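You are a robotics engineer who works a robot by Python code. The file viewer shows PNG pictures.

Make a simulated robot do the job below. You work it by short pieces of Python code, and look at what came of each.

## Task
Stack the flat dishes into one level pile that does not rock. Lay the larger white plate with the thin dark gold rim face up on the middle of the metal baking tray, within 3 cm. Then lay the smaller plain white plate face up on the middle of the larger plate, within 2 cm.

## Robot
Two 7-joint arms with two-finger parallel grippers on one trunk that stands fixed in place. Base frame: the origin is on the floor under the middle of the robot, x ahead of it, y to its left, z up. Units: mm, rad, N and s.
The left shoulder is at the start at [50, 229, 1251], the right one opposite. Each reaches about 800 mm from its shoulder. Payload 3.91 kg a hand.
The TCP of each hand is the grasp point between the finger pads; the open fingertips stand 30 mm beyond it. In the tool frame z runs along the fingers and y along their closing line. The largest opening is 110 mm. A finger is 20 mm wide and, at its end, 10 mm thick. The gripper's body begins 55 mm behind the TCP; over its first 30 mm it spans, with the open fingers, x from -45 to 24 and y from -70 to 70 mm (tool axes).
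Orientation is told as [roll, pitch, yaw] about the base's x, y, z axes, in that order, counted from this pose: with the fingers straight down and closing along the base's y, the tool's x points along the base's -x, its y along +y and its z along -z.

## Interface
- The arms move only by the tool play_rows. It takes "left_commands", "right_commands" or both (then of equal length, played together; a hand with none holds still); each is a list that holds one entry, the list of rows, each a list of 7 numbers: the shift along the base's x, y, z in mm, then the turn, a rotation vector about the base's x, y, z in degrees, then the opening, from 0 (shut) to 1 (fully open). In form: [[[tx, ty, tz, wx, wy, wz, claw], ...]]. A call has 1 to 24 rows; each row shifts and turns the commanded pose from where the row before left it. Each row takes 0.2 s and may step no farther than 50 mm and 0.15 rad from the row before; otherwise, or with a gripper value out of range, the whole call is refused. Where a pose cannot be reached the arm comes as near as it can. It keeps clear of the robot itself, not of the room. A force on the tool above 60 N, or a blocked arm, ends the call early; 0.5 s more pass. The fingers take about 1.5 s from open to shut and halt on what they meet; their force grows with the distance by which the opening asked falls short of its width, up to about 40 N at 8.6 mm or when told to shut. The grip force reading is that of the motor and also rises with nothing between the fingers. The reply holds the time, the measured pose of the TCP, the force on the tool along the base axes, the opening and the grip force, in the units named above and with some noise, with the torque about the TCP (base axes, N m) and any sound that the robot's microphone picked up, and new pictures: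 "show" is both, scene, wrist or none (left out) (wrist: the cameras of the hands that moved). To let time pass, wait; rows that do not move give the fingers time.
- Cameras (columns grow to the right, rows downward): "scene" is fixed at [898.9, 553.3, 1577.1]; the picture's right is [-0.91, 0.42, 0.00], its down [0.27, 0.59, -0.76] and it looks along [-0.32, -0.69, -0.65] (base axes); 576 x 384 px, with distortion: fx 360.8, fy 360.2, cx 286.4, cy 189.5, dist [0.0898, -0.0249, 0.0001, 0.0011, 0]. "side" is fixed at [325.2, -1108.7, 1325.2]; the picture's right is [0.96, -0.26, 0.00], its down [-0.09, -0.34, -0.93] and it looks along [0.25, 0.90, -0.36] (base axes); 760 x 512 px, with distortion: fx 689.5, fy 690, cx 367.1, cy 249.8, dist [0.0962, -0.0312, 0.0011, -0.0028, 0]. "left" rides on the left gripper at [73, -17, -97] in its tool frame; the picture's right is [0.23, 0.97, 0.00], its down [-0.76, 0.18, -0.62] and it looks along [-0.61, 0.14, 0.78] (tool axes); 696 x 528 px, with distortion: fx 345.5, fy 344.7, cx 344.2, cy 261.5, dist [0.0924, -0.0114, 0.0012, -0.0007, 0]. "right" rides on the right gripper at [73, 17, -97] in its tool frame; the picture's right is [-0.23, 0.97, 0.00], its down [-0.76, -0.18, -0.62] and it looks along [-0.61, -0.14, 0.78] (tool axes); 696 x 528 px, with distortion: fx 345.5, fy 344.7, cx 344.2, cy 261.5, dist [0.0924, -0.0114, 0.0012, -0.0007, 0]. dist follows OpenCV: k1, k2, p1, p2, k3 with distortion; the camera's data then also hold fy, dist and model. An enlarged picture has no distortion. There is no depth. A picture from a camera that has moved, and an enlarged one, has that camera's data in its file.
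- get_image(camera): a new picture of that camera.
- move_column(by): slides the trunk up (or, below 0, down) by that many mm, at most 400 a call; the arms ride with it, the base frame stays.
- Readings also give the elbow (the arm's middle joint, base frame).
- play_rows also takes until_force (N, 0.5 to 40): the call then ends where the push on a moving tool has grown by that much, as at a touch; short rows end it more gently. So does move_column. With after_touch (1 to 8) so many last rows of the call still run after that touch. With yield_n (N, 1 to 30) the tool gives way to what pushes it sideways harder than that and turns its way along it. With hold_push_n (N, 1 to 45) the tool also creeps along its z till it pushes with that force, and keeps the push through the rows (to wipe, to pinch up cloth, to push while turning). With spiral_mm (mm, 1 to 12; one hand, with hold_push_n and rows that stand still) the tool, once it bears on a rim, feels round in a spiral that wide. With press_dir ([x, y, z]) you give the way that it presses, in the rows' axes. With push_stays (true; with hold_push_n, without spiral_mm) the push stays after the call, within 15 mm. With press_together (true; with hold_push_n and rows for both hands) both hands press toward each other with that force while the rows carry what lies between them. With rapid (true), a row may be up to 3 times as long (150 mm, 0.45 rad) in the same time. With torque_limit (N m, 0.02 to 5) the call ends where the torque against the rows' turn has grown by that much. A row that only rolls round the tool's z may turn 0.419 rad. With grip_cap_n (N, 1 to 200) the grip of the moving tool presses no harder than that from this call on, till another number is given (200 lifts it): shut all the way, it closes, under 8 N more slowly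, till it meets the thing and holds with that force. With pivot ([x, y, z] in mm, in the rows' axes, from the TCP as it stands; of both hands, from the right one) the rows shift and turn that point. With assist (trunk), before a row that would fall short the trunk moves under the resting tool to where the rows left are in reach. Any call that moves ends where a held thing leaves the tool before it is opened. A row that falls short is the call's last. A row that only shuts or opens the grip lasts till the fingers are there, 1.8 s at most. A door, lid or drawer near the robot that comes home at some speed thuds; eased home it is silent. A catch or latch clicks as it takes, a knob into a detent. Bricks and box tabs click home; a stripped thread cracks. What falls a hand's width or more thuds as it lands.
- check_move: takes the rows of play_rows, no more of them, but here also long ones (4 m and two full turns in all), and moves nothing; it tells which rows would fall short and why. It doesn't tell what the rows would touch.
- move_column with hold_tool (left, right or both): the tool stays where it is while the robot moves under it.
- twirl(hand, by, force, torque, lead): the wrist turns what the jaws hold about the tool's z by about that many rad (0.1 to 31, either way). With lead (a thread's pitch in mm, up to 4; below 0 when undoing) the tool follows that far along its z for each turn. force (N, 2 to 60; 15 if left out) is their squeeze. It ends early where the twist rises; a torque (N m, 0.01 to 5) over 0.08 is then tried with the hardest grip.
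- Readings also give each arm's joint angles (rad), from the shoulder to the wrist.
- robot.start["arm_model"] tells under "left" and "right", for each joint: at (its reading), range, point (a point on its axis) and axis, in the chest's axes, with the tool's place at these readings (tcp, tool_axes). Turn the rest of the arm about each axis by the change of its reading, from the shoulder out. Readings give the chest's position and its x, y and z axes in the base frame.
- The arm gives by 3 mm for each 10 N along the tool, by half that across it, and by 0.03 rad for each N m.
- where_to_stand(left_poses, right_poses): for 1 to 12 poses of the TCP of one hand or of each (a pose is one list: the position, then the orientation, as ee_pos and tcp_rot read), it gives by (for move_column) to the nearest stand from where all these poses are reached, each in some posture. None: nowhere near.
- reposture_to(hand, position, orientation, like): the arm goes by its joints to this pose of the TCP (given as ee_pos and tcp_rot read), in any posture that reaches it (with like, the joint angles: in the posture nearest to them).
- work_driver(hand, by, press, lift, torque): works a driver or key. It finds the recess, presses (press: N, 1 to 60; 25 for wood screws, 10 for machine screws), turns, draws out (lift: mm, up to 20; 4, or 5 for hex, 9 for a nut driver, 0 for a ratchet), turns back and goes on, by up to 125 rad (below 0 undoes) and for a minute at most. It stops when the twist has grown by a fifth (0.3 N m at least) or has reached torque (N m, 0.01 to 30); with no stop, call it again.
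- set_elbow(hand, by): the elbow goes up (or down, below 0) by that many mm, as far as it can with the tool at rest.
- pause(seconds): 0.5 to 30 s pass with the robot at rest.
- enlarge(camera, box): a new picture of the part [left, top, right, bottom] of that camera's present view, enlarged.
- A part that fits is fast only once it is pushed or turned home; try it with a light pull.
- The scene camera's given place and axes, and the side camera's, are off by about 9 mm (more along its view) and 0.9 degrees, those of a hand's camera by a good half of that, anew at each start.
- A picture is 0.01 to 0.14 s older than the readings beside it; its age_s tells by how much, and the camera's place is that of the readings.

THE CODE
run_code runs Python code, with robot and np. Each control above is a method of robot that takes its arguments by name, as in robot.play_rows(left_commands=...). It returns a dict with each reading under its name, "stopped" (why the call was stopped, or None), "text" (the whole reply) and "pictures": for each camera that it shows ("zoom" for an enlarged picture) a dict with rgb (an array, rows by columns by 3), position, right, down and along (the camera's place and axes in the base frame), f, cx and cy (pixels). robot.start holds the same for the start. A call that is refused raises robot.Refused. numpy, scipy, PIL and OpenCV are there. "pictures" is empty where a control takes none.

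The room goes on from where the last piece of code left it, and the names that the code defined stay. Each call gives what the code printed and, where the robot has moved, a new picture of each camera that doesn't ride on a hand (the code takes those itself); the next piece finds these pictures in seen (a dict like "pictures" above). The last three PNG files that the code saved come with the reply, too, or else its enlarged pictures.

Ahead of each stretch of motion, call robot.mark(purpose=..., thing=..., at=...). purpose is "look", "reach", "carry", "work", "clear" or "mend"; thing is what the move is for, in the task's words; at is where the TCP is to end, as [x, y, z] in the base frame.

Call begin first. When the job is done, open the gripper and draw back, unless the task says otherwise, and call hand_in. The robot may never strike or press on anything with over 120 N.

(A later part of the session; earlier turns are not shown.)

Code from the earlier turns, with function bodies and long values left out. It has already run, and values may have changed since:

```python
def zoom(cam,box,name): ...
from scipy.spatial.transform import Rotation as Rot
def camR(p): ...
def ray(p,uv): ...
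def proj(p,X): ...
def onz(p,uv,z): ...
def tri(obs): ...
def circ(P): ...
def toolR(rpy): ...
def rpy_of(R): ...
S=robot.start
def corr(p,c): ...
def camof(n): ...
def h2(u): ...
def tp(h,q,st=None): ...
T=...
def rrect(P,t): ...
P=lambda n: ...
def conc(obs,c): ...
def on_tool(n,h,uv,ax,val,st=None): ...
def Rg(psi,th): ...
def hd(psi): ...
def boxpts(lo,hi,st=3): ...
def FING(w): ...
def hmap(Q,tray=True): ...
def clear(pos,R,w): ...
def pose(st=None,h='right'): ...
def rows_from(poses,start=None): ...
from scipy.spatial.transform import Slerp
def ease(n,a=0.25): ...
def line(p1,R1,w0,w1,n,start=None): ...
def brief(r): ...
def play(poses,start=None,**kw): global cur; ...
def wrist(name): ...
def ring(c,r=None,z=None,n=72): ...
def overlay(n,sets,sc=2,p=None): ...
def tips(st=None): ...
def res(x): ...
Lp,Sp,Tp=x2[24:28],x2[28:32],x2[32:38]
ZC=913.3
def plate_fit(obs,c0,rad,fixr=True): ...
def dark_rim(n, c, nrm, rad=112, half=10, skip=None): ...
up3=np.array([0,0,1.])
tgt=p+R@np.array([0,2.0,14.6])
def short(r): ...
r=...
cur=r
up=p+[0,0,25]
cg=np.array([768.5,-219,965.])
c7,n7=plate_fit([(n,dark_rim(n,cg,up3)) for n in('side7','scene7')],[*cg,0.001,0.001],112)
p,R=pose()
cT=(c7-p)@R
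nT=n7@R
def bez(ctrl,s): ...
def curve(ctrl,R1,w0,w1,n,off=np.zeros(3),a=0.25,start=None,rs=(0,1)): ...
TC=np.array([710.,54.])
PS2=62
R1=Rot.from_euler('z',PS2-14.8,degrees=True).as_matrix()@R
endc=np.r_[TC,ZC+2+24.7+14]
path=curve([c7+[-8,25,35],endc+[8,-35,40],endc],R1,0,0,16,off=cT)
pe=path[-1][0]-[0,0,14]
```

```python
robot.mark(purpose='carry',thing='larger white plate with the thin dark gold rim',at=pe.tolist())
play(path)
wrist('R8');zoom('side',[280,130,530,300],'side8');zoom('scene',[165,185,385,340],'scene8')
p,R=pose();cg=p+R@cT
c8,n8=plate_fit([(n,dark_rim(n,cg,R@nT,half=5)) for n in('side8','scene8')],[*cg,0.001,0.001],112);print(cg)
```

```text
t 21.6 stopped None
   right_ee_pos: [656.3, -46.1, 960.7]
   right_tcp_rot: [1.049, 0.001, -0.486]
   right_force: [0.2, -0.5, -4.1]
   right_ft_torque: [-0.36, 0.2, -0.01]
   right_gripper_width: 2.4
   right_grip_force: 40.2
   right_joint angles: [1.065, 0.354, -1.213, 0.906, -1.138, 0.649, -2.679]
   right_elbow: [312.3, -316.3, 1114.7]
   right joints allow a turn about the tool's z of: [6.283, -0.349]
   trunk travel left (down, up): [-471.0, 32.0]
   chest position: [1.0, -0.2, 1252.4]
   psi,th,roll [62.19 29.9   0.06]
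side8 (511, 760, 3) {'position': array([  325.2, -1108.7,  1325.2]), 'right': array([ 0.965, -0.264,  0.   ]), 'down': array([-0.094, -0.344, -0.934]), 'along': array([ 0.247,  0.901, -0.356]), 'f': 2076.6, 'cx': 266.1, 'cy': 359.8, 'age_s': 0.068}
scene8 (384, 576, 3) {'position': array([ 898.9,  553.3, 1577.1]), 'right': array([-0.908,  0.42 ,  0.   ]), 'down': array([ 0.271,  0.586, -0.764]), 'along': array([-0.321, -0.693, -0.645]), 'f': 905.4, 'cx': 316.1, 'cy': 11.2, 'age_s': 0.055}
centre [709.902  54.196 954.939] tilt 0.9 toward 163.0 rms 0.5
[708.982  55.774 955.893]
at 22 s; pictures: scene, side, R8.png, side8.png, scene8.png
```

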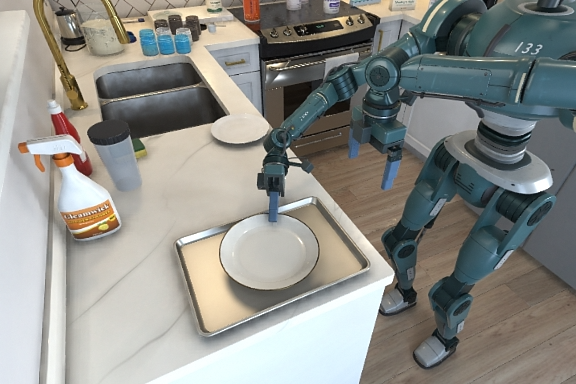

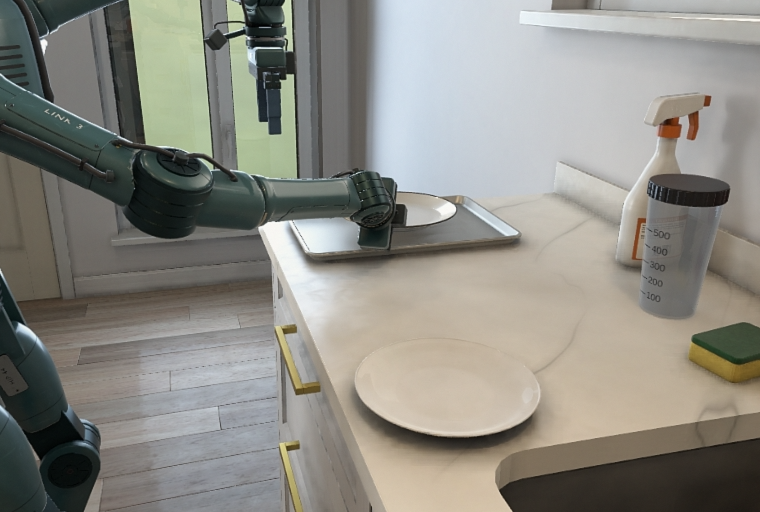

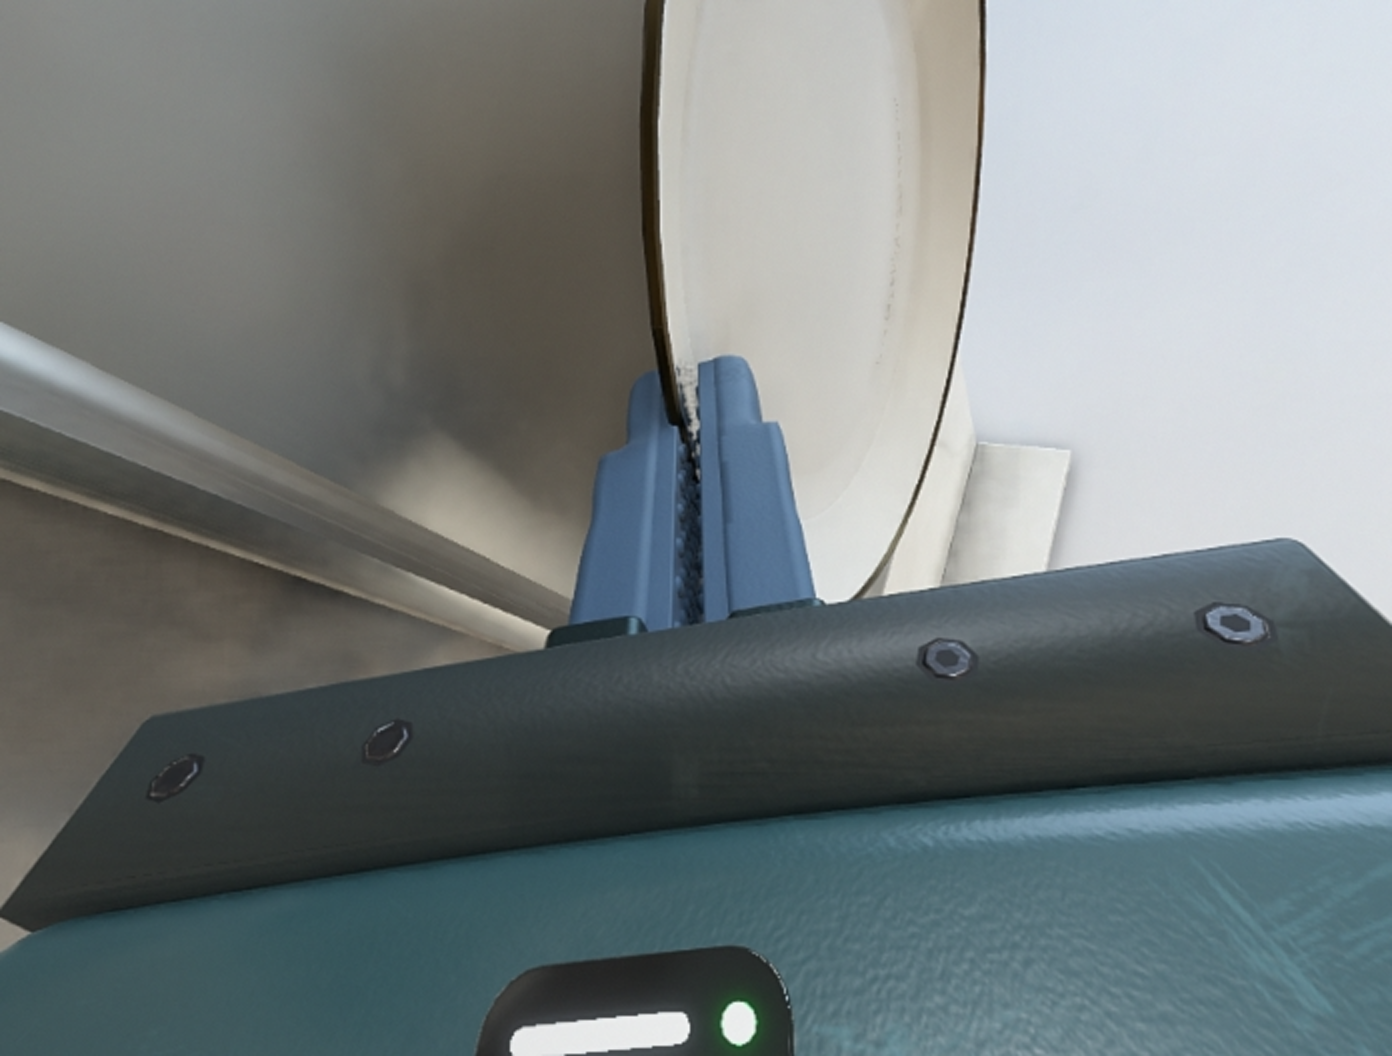

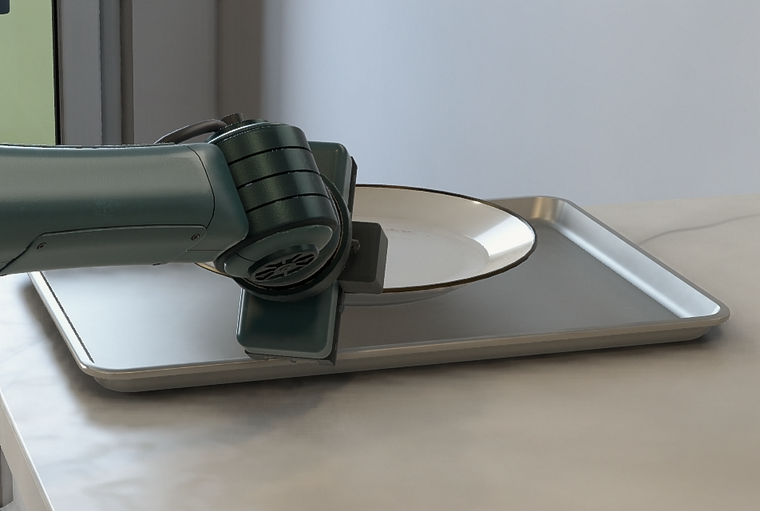

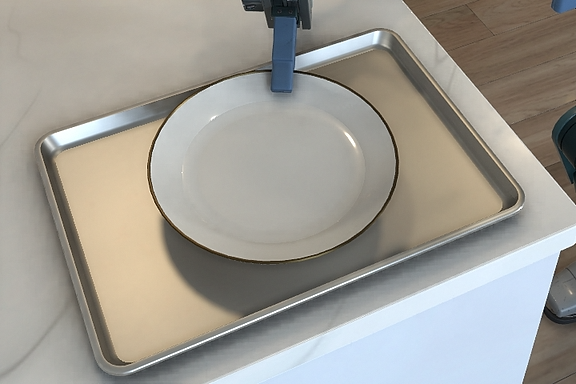

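```python
p,R=pose()
dz=np.cumsum([2.5,3.5,3,2.2,1.5,1.2,1,1,1])
play([(p-[0,0,d],R,0) for d in dz],until_force=3)
wrist('R9')
```

```text
t 23.9 stopped stopped in row 9 (right hand): the force on the tool changed by as much as was asked; the commanded pose now lies on the row's line, as far along as the tool got
   right_ee_pos: [656.2, -46.9, 946.4]
   right_tcp_rot: [1.055, 0.007, -0.49]
   right_force: [0.1, 0.5, -1.6]
   right_ft_torque: [-0.22, 0.2, -0.02]
   right_gripper_width: 2.4
   right_grip_force: 40.6
   right_joint angles: [1.038, 0.332, -1.189, 0.86, -1.119, 0.654, -2.735]
   right_elbow: [310.5, -312.8, 1106.1]
   right joints allow a turn about the tool's z of: [6.283, -0.175]
   trunk travel left (down, up): [-472.0, 31.0]
   chest position: [0.7, -0.2, 1252.4]
   stopped in row 9 (right hand): the force on the tool changed by as much as was asked; the commanded pose now lies on the row's line, as far along as the tool got
   psi,th,roll [62.15 29.55  0.4 ]
at 24 s; pictures: scene, side, R9.png
```

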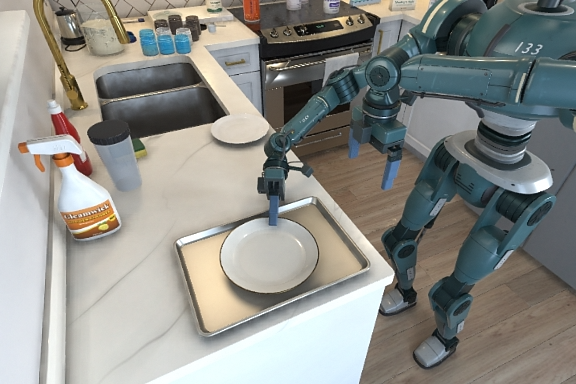

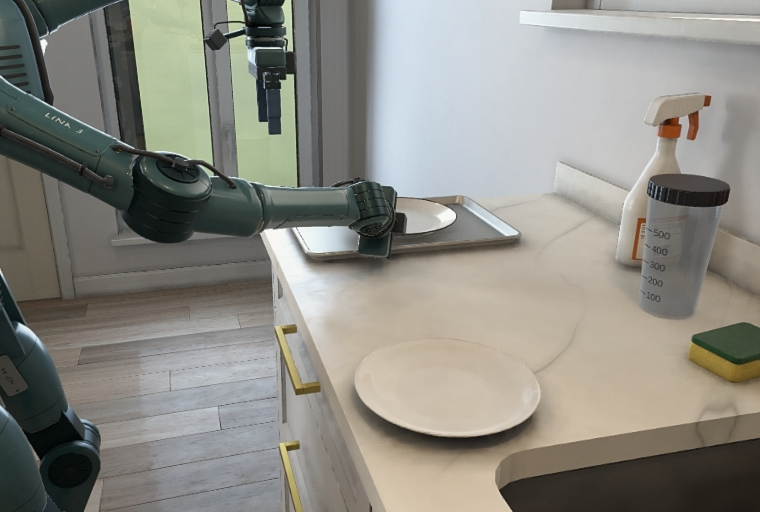

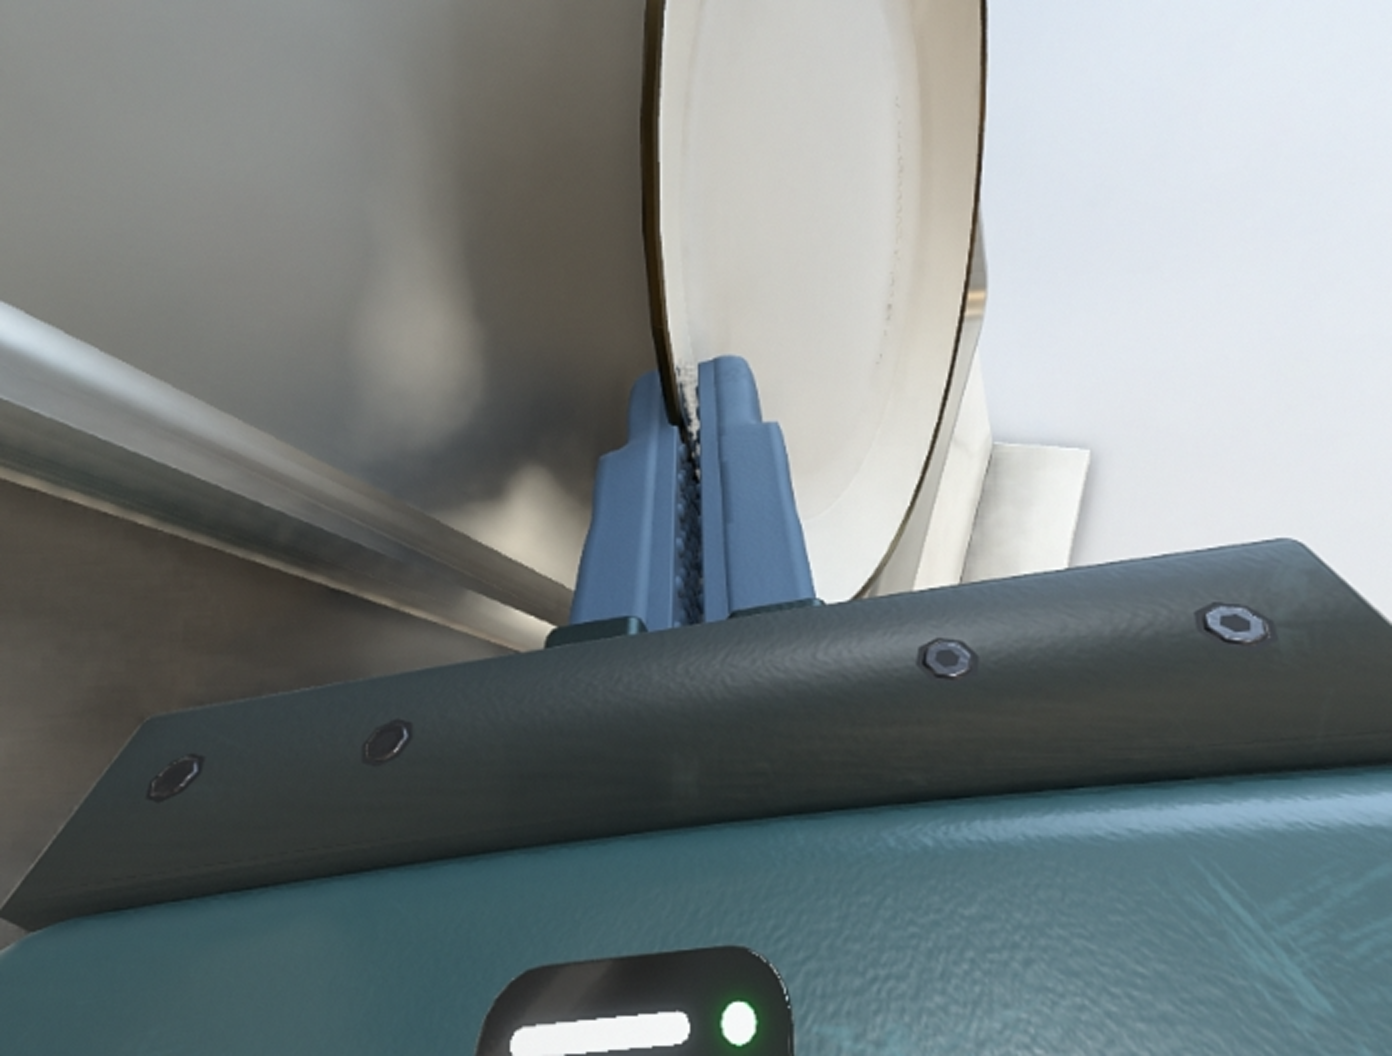

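```python
AM=S['arm_model']['right']
def fk(q,st=None):
    st=st or cur
    Rm=np.eye(3);t=np.zeros(3);pts=[];axs=[]
    for i in range(7):
        a=np.array(AM['axis'][i]);a=a/np.linalg.norm(a);c=np.array(AM['point'][i])
        pts.append(Rm@c+t);axs.append(Rm@a)
        Ri=Rot.from_rotvec(a*(q[i]-AM['at'][i])).as_matrix()
        t=t+Rm@(c-Ri@c);Rm=Rm@Ri
    ch=np.array(st['chest position'])
    return Rm@np.array(AM['tcp'])+t+ch,Rm@np.array(AM['tool_axes']).T,np.array(pts)+ch,np.array(axs)
def sim(path,q=None,every=1):
    q=np.array(cur['right_joint angles'] if q is None else q,float)
    for k,(p,R,w) in enumerate(path):
        for it in range(60):
            pp,RR,pts,axs=fk(q);e=np.r_[(p-pp)/300,Rot.from_matrix(R@RR.T).as_rotvec()]
            J=np.r_[np.cross(axs,pp-pts).T/300,axs.T]
            q+=0.2*J.T@np.linalg.solve(J@J.T+1e-4*np.eye(6),e)
        if k%every==0 or k==len(path)-1: print(k,p.round(0),q.round(2),pts[3].round(0),np.round(clear(p,R,w),0))
    return q
def hmap(Q,tray=True):
    h=np.where((Q[:,0]>467)&(Q[:,1]<215),ZC,0.)
    d=rrect(Q,Tp)
    return np.where(d<1,np.interp(d,[-16,-7,1],[ZC+2,Tp[5]+1,Tp[5]+1]),h)
p,R=pose();print(fk(cur['right_joint angles'])[0],p)
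out=p-hd(PS2)*31+[0,0,15]
for PS3 in (-20,0,20):
    print('PSI',PS3)
    pre=np.r_[Sp[:2],958]-hd(PS3)*148
    path=curve([out-hd(PS2)*70+[0,0,60],pre-hd(PS3)*80+[0,0,70],pre],Rg(PS3,20),14,20,18,start=(out,R))
    q=sim(path,every=3)
    g=np.r_[Sp[:2],941]-hd(PS3)*106;e=np.r_[TC,975]-hd(50)*106
    p2=curve([g+[0,0,80],e+[0,-30,50],e],Rg(50,26),0,0,18,start=(g,Rg(PS3,20)))
    sim([(g,Rg(PS3,20),16)]+p2,q,every=3)
    print(robot.check_move(right_commands=[rows_from([(out,R,14)]+path[2::3]+[(g,Rg(PS3,20),16)]+p2[2::3])])['text'])
```

```text
[657.354 -47.282 947.654] [656.2 -46.9 946.4]
PSI -20
0 [641. -76. 963.] [ 1.03  0.48 -1.21  1.05 -1.14  0.63 -2.64] [ 298. -354. 1113.] [27. 13.]
3 [ 612. -120.  986.] [ 1.09  0.73 -1.39  1.42 -1.37  0.35 -2.18] [ 268. -422. 1143.] [49. 43.]
6 [ 553. -203. 1004.] [ 0.78  1.02 -1.11  1.85 -2.48  0.38 -1.07] [ 181. -485. 1133.] [63. 61.]
9 [ 496. -288. 1008.] [ 0.24  1.2  -0.65  2.1  -3.04  0.54 -0.5 ] [  95. -514. 1137.] [151.  65.]
12 [ 446. -378.  999.] [-0.34  1.38 -0.26  2.18 -3.49  0.71  0.1 ] [  48. -532. 1185.] [967.  57.]
15 [ 439. -448.  967.] [-0.41  1.29 -0.22  2.05 -3.6   0.82  0.24] [  33. -526. 1162.] [932. 938.]
17 [ 447. -452.  958.] [-0.32  1.22 -0.27  2.   -3.59  0.83  0.18] [  34. -519. 1141.] [923.  16.]
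0 [ 487. -467.  941.] [-0.11  1.11 -0.37  1.83 -3.55  0.72  0.07] [  53. -504. 1107.] [906.   1.]
3 [ 493. -449.  968.] [-0.08  1.19 -0.38  1.9  -3.46  0.69  0.02] [  59. -514. 1128.] [121.  35.]
6 [ 528. -357.  997.] [ 0.21  1.14 -0.59  1.95 -3.22  0.63 -0.3 ] [  97. -506. 1119.] [81. 63.]
9 [ 566. -255. 1007.] [ 0.55  0.99 -0.85  1.88 -2.94  0.57 -0.64] [ 157. -480. 1103.] [62. 73.]
12 [ 603. -152. 1006.] [ 0.86  0.8  -1.13  1.68 -2.62  0.45 -0.95] [ 230. -439. 1109.] [63. 71.]
15 [635. -56. 992.] [ 1.21  0.56 -1.59  1.36 -2.07  0.19 -1.31] [ 306. -378. 1157.] [48. 54.]
18 [642. -27. 975.] [ 1.51  0.37 -2.17  1.21 -1.79 -0.15 -1.21] [ 345. -325. 1224.] [19. 38.]
every row is in reach
PSI 0
0 [641. -76. 963.] [ 1.03  0.48 -1.21  1.05 -1.14  0.63 -2.64] [ 298. -354. 1113.] [27. 13.]
3 [ 610. -127.  987.] [ 1.04  0.73 -1.31  1.39 -1.27  0.43 -2.34] [ 263. -423. 1134.] [49. 44.]
6 [ 550. -223. 1004.] [ 1.04  1.11 -1.43  1.77 -1.84  0.18 -1.62] [ 185. -499. 1177.] [63. 61.]
9 [ 492. -321. 1008.] [ 0.26  1.37 -0.69  1.97 -2.61  0.15 -0.88] [  85. -530. 1183.] [128.  66.]
12 [ 440. -423. 1001.] [-0.83  1.24  0.38  1.99 -2.88  0.1  -0.67] [  -7. -524. 1175.] [968. 972.]
15 [ 429. -500.  968.] [-0.76  1.08  0.36  1.82 -2.92  0.04 -0.69] [ -32. -506. 1138.] [933. 939.]
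17 [ 438. -503.  958.] [-0.65  1.05  0.28  1.79 -2.93  0.07 -0.71] [ -24. -501. 1122.] [923. 929.]
0 [ 480. -503.  941.] [-0.35  1.07  0.02  1.64 -2.93  0.07 -0.71] [  18. -501. 1105.] [906.   1.]
3 [ 488. -482.  969.] [-0.36  1.16  0.01  1.72 -2.89  0.09 -0.68] [  26. -514. 1131.] [934.  35.]
6 [ 523. -383.  997.] [ 0.08  1.24 -0.44  1.83 -2.78  0.21 -0.75] [  77. -519. 1145.] [74. 63.]
9 [ 562. -273. 1007.] [ 0.59  1.09 -0.89  1.81 -2.53  0.31 -1.03] [ 148. -497. 1129.] [62. 73.]
12 [ 601. -162. 1006.] [ 0.89  0.84 -1.16  1.65 -2.29  0.35 -1.28] [ 226. -448. 1120.] [63. 71.]
15 [634. -58. 992.] [ 1.11  0.56 -1.42  1.35 -1.86  0.27 -1.64] [ 297. -378. 1135.] [51. 54.]
18 [642. -27. 975.] [ 1.11  0.45 -1.43  1.21 -1.58  0.27 -1.97] [ 309. -348. 1126.] [19. 38.]
every row is in reach
PSI 20
0 [640. -77. 963.] [ 1.03  0.48 -1.21  1.05 -1.14  0.63 -2.64] [ 298. -354. 1113.] [27. 13.]
3 [ 610. -134.  987.] [ 1.01  0.73 -1.24  1.35 -1.19  0.51 -2.47] [ 261. -421. 1128.] [50. 44.]
6 [ 554. -243. 1004.] [ 0.86  1.1  -1.16  1.65 -1.1   0.38 -2.47] [ 175. -497. 1156.] [63. 61.]
9 [ 501. -354. 1008.] [ 0.38  1.38 -0.78  1.75 -0.56  0.32 -2.97] [  91. -531. 1192.] [96. 66.]
12 [ 452. -468. 1002.] [-0.13  1.67 -0.58  1.65  0.63  0.52 -3.97] [  70. -539. 1270.] [969.  59.]
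15 [ 437. -554.  969.] [-0.14  1.58 -0.65  1.37  0.64  0.68 -3.94] [  65. -539. 1240.] [935. 940.]
17 [ 447. -554.  958.] [-0.09  1.5  -0.63  1.34  0.55  0.63 -3.89] [  64. -538. 1218.] [923.  16.]
0 [ 487. -539.  941.] [ 0.15  1.34 -0.69  1.24  0.22  0.55 -3.69] [  78. -528. 1171.] [906.   1.]
3 [ 494. -516.  969.] [ 0.17  1.4  -0.7   1.36  0.2   0.49 -3.64] [  77. -533. 1191.] [109.  36.]
6 [ 528. -409.  997.] [ 0.51  1.36 -0.93  1.59 -0.17  0.27 -3.29] [ 100. -529. 1189.] [51. 63.]
9 [ 566. -290. 1007.] [ 1.12  1.19 -1.54  1.67 -0.55  0.09 -2.85] [ 171. -510. 1195.] [62. 73.]
12 [ 602. -171. 1006.] [ 1.41  0.88 -1.88  1.58 -0.52 -0.02 -2.74] [ 260. -456. 1212.] [63. 71.]
15 [634. -61. 992.] [ 1.42  0.54 -1.92  1.34 -0.48  0.01 -2.71] [ 321. -373. 1203.] [51. 54.]
18 [642. -27. 975.] [ 1.36  0.44 -1.87  1.21 -0.49  0.05 -2.73] [ 332. -343. 1185.] [19. 38.]
every row is in reach
at 24 s; pictures: scene, side
```

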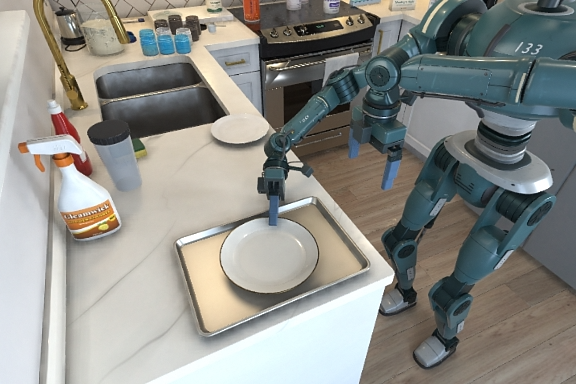

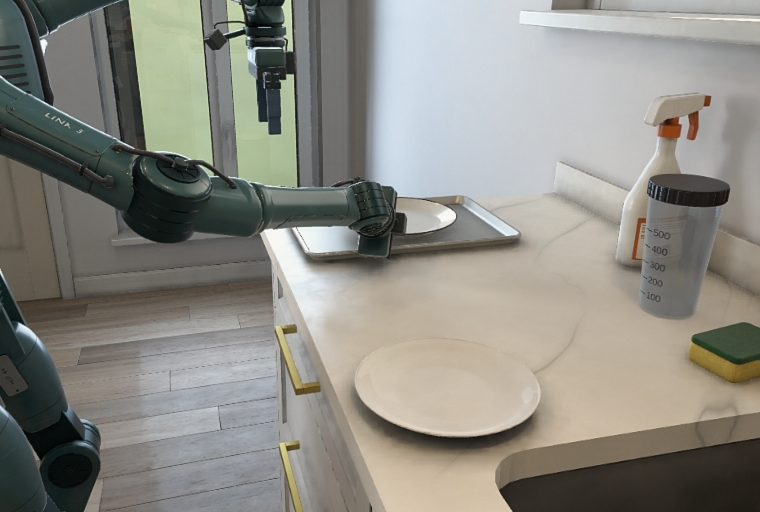

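```python
p,R=pose()
out=p-hd(PS2)*34+[0,0,16.5]
robot.mark(purpose='clear',thing='larger white plate with the thin dark gold rim',at=out.tolist())
r=play([(p,R,14.5)]+[(p+(out-p)*s,R,14.5) for s in (.12,.38,.72,1)])
zoom('scene',[165,185,385,340],'scene10')
cg=np.r_[TC,940.]
cc=circ(onz(P('scene10'),dark_rim('scene10',cg,up3,half=8),940));print('plate',cc)
if r['stopped'] is None and np.linalg.norm(cc[:2]-TC)<6:
    PS3=0
    pre=np.r_[Sp[:2],957]-hd(PS3)*148
    path=curve([out-hd(PS2)*70+[0,0,60],pre-hd(PS3)*70+[0,0,60],pre],Rg(PS3,20),14.5,20,16)
    robot.mark(purpose='reach',thing='smaller plain white plate',at=pre.tolist())
    play(path)
    wrist('R11');zoom('side',[280,310,560,470],'side11');zoom('scene',[204,92,312,164],'scene11')
```

```text
t 26.1 stopped None
   right_ee_pos: [640.1, -78.4, 961.6]
   right_tcp_rot: [1.046, -0.002, -0.489]
   right_force: [0.2, 0.3, 0.4]
   right_ft_torque: [0.03, 0.01, -0.01]
   right_gripper_width: 14.3
   right_grip_force: 0.1
   right_joint angles: [1.037, 0.476, -1.213, 1.047, -1.148, 0.641, -2.644]
   right_elbow: [298.2, -357.4, 1113.7]
   right joints allow a turn about the tool's z of: [6.283, -0.349]
   trunk travel left (down, up): [-472.0, 31.0]
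   chest position: [0.5, -0.3, 1252.4]
   psi,th,roll [61.92 30.07 -0.11]
scene10 (384, 576, 3) {'position': array([ 898.9,  553.3, 1577.1]), 'right': array([-0.908,  0.42 ,  0.   ]), 'down': array([ 0.271,  0.586, -0.764]), 'along': array([-0.321, -0.693, -0.645]), 'f': 905.4, 'cx': 316.1, 'cy': 11.2, 'age_s': 0.071}
plate [710.259  52.512 111.702   0.571]
t 30.1 stopped None
   right_ee_pos: [438.2, -499.7, 957.6]
   right_tcp_rot: [1.227, 0.003, -1.567]
   right_force: [-0.9, 0.3, -0.7]
   right_ft_torque: [-0.01, 0.0, -0.02]
   right_gripper_width: 20.6
   right_grip_force: 0.0
   right_joint angles: [-0.623, 1.012, 0.288, 1.789, -2.491, 0.084, -1.182]
   right_elbow: [-27.8, -495.1, 1112.0]
   right joints allow a turn about the tool's z of: [6.283, -2.094]
   trunk travel left (down, up): [-472.0, 31.0]
   chest position: [0.4, -0.3, 1252.6]
   psi,th,roll [ 0.28 19.7   0.17]
side11 (511, 760, 3) {'position': array([  325.2, -1108.7,  1325.2]), 'right': array([ 0.965, -0.264,  0.   ]), 'down': array([-0.094, -0.344, -0.934]), 'along': array([ 0.247,  0.901, -0.356]), 'f': 1880.8, 'cx': 236.6, 'cy': -123.0, 'age_s': 0.093}
scene11 (384, 576, 3) {'position': array([ 898.9,  553.3, 1577.1]), 'right': array([-0.908,  0.42 ,  0.   ]), 'down': array([ 0.271,  0.586, -0.764]), 'along': array([-0.321, -0.693, -0.645]), 'f': 1931.5, 'cx': 439.1, 'cy': 519.6, 'age_s': 0.08}
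at 30 s; pictures: scene, side, R11.png, side11.png, scene11.png
```

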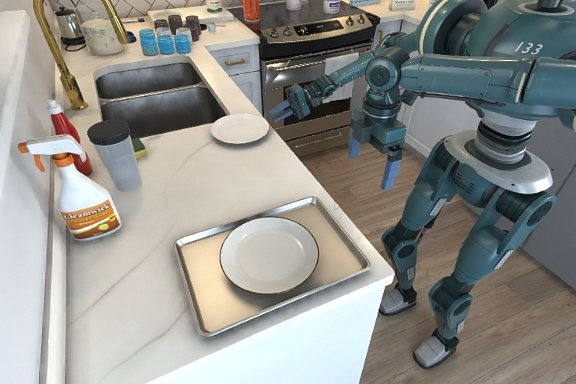

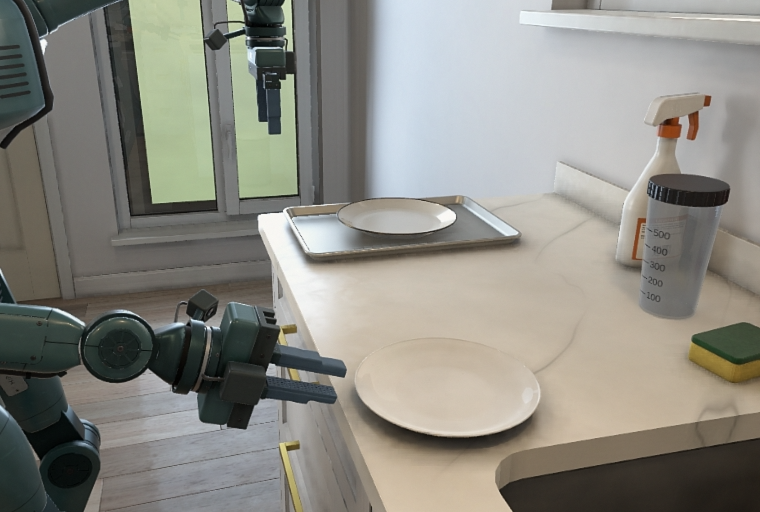

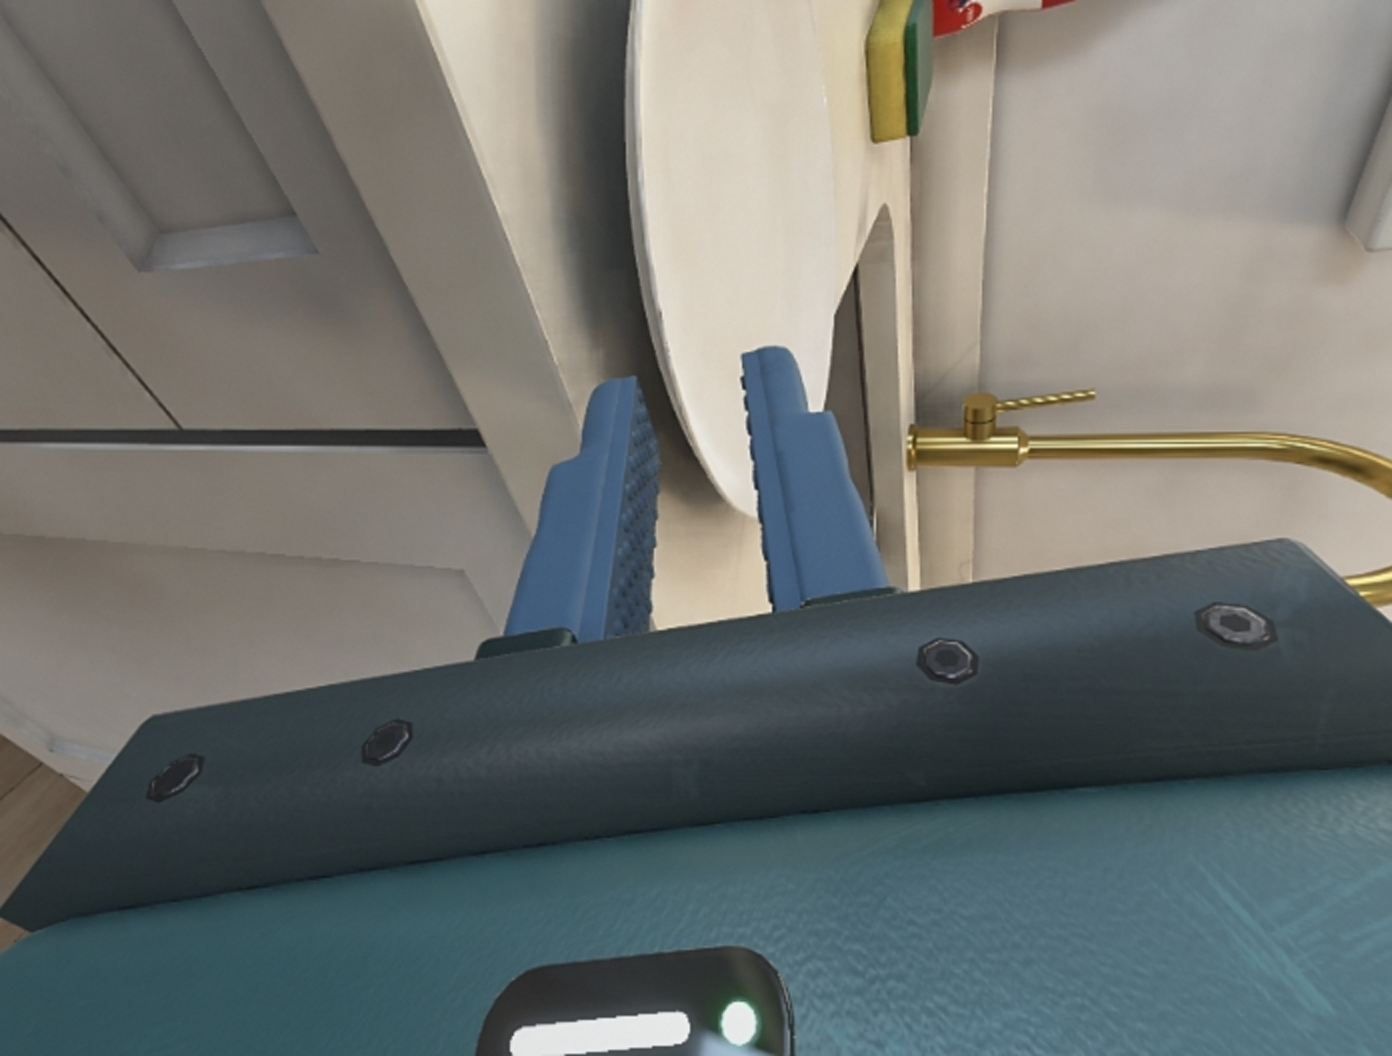

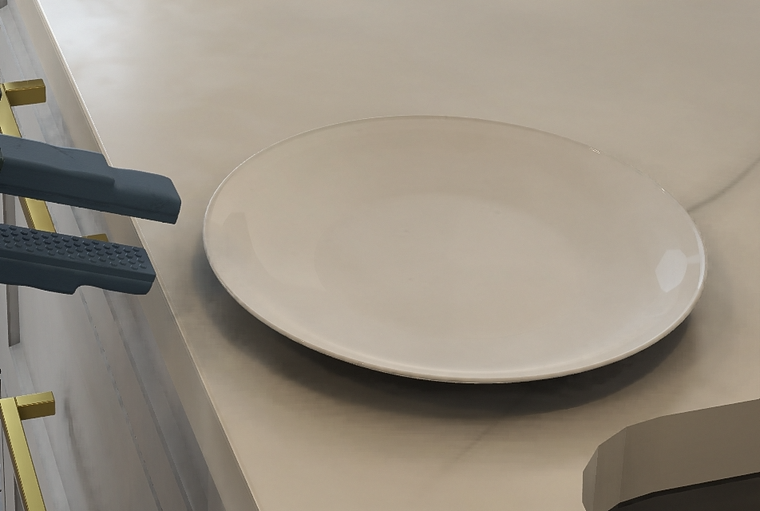

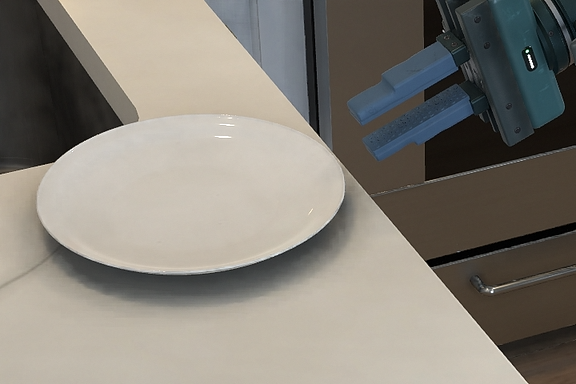

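```python
edge=np.array([[471.8,y,ZC] for y in range(-600,-380,15)])
for n in('side11','scene11','R11'): overlay(n,[tips(),ring(Sp),edge])
for z in (911,913,915):
    print(z,onz(P('R11'),h2([(418,10),(470,145),(520,272),(570,400)]),z)[:,0],onz(P('side11'),[(100,148),(180,330),(250,490)],z)[:,0],onz(P('scene11'),[(260,65),(400,228),(500,349)],z)[:,0])
rimR=h2([(633,0),(625,100),(628,200),(640,290),(660,370),(690,443),(730,505),(815,10),(832,130),(835,270),(828,390)])
for z in (931,932,933,934,935): print(z,circ(onz(P('R11'),rimR,z)),(np.linalg.norm(onz(P('R11'),rimR,z)[:,:2]-Sp[:2],axis=1)).round(1))
```

```text
911 [474.148 473.85  473.953 474.1  ] [472.412 472.819 472.976] [470.768 468.789 469.734]
913 [471.501 471.209 471.31  471.454] [471.702 472.106 472.262] [472.051 470.078 471.02 ]
915 [468.854 468.569 468.667 468.808] [470.991 471.394 471.549] [473.334 471.367 472.306]
931 [ 591.831 -505.573  105.032    2.094] [ 96.9  99.5 101.1 101.5 100.5  98.1  98.6 107.5 112.3 109.3 112.6]
932 [ 588.599 -504.559  103.642    2.067] [ 98.5 101.3 103.1 103.5 102.3  99.7  99.3 103.6 107.6 104.6 108.7]
933 [ 585.367 -503.546  102.251    2.039] [100.2 103.2 105.1 105.4 104.2 101.3 100.1  99.8 103.  100.  104.8]
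934 [ 582.134 -502.532  100.861    2.011] [101.9 105.1 107.  107.4 106.  102.9 101.   96.   98.4  95.3 101. ]
935 [ 578.902 -501.518   99.47     1.983] [103.6 107.  109.  109.3 107.9 104.5 101.9  92.4  93.8  90.6  97.2]
at 30 s; pictures: side11_o.png, scene11_o.png, R11_o.png
```

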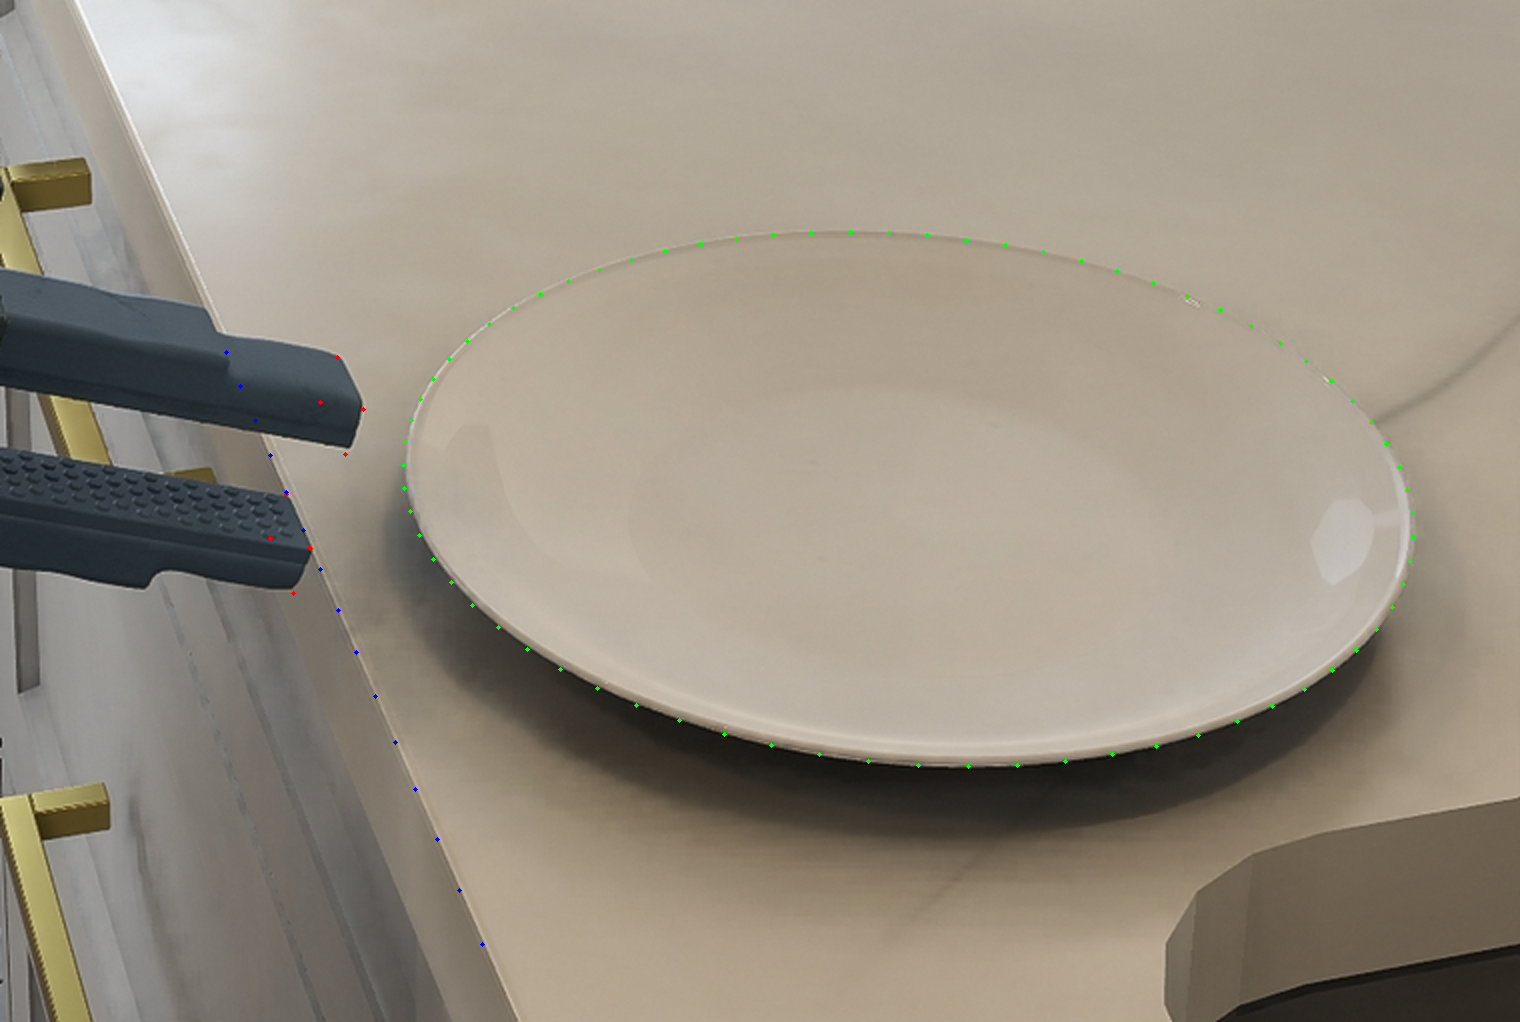

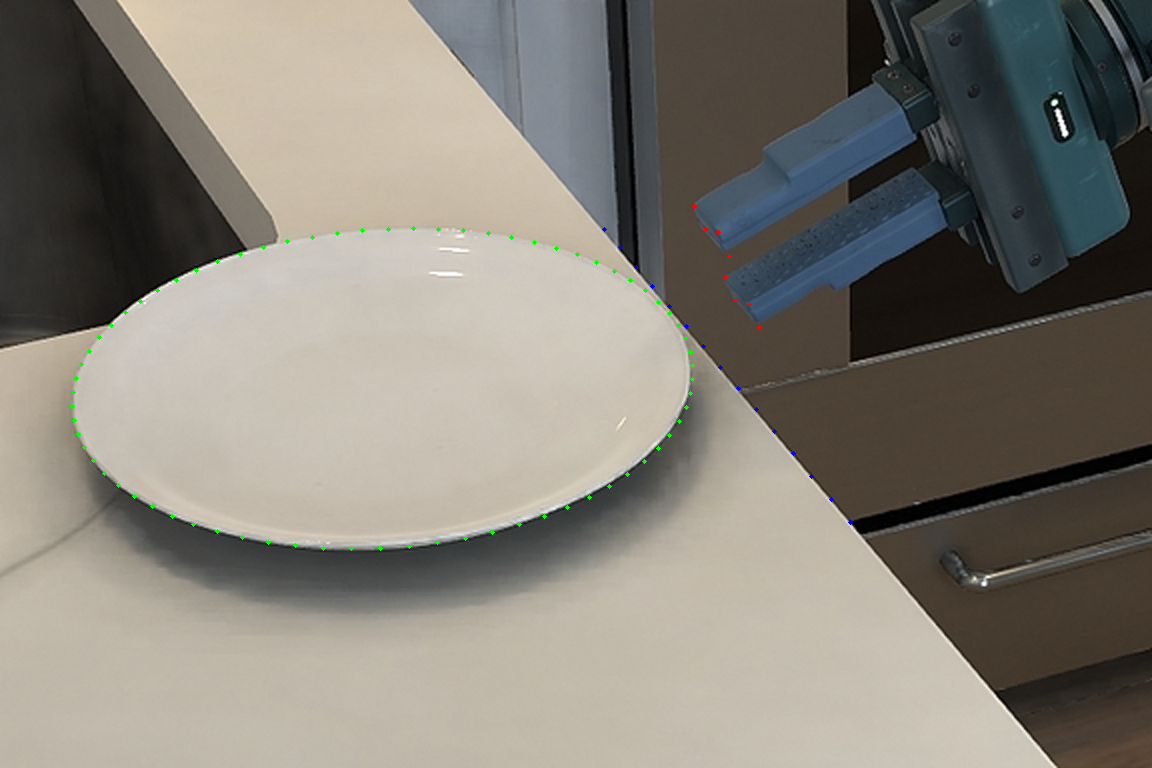

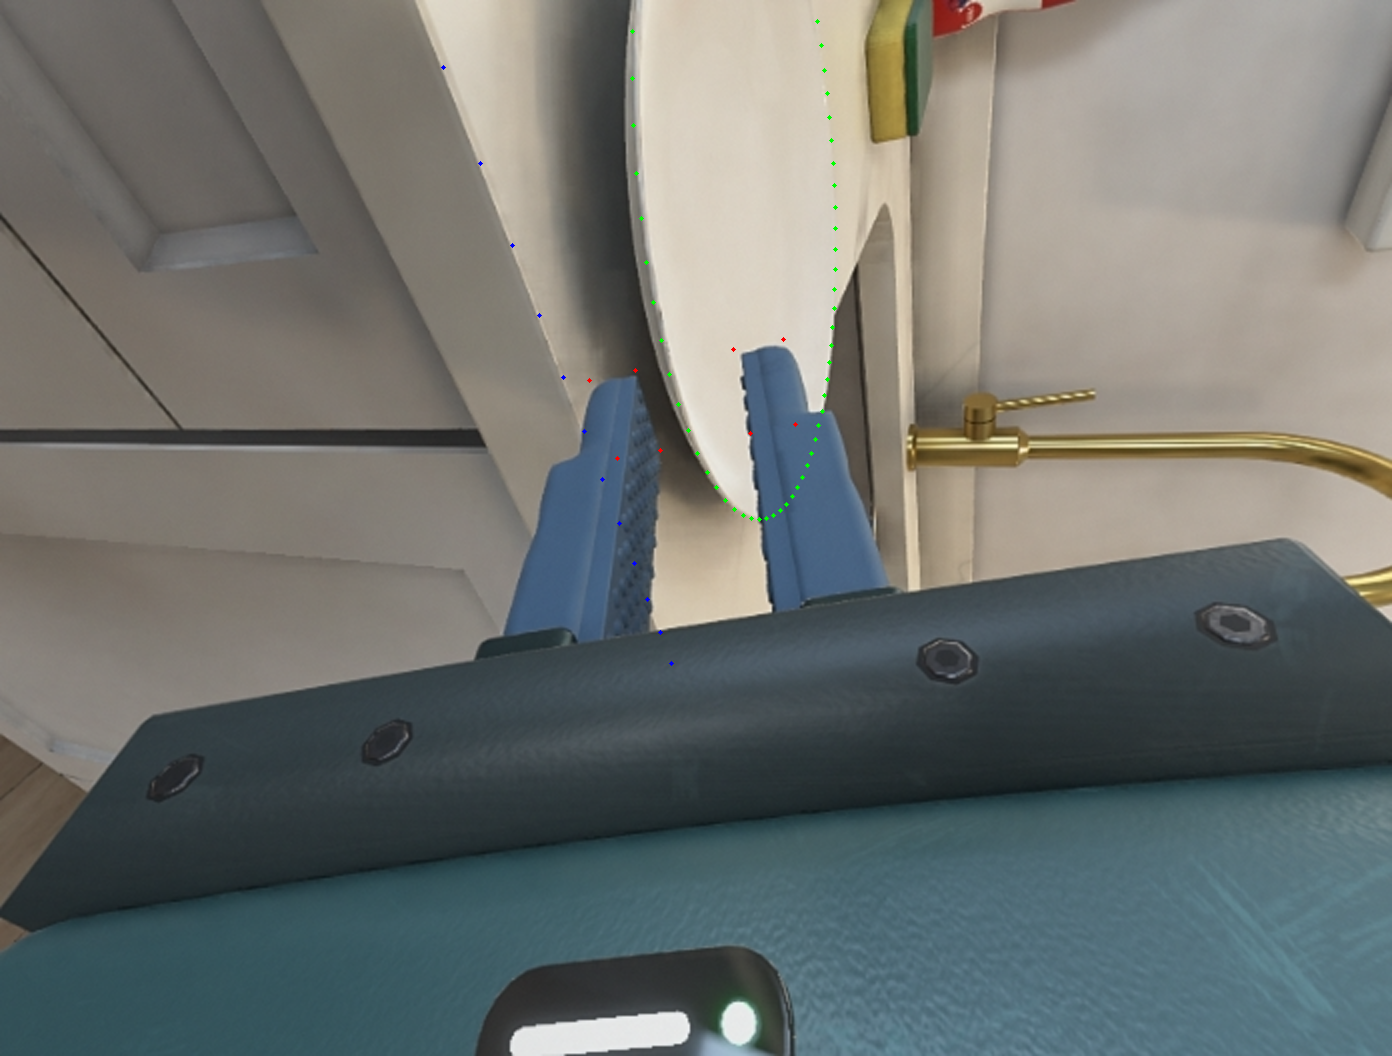

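```python
g2=np.r_[Sp[:2],941.8]-hd(0)*105.3
robot.mark(purpose='reach',thing='smaller plain white plate',at=g2.tolist())
p,R=pose()
path=curve([g2+[-16,0,2.5],g2],Rg(0,24),20,16,9)
path=[(a,b,16 if i>1 else 20) for i,(a,b,c) in enumerate(path)]
play(path,until_force=5)
wrist('R12');zoom('side',[290,330,440,430],'side12');zoom('scene',[204,92,312,164],'scene12')
print(tips())
```

```text
t 33.1 stopped stopped in row 9 (right hand): the force on the tool changed by as much as was asked; the commanded pose now lies on the row's line, as far along as the tool got
   right_ee_pos: [481.6, -505.1, 943.4]
   right_tcp_rot: [1.149, 0.002, -1.573]
   right_force: [-0.3, -1.1, 1.4]
   right_ft_torque: [-0.02, -0.03, -0.02]
   right_gripper_width: 15.2
   right_grip_force: 0.1
   right_joint angles: [-0.344, 1.091, 0.033, 1.655, -2.443, 0.159, -1.171]
   right_elbow: [22.7, -504.7, 1110.3]
   right joints allow a turn about the tool's z of: [6.109, -2.269]
   trunk travel left (down, up): [-472.0, 31.0]
   chest position: [0.3, -0.2, 1252.6]
   stopped in row 9 (right hand): the force on the tool changed by as much as was asked; the commanded pose now lies on the row's line, as far along as the tool got
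   psi,th,roll [-0.07 24.17  0.11]
side12 (511, 760, 3) {'position': array([  325.2, -1108.7,  1325.2]), 'right': array([ 0.965, -0.264,  0.   ]), 'down': array([-0.094, -0.344, -0.934]), 'along': array([ 0.247,  0.901, -0.356]), 'f': 3501.3, 'cx': 390.0, 'cy': -401.3, 'age_s': 0.083}
scene12 (384, 576, 3) {'position': array([ 898.9,  553.3, 1577.1]), 'right': array([-0.908,  0.42 ,  0.   ]), 'down': array([ 0.271,  0.586, -0.764]), 'along': array([-0.321, -0.693, -0.645]), 'f': 1931.5, 'cx': 439.1, 'cy': 519.6, 'age_s': 0.069}
[[ 501.743 -515.088  915.041]
 [ 505.837 -515.115  924.164]
 [ 512.06  -515.156  938.032]
 [ 516.154 -515.184  947.155]
 [ 501.787 -495.088  915.081]
 [ 505.881 -495.115  924.204]
 [ 512.104 -495.157  938.072]
 [ 516.198 -495.184  947.195]]
at 33 s; pictures: scene, side, R12.png, side12.png, scene12.png
```

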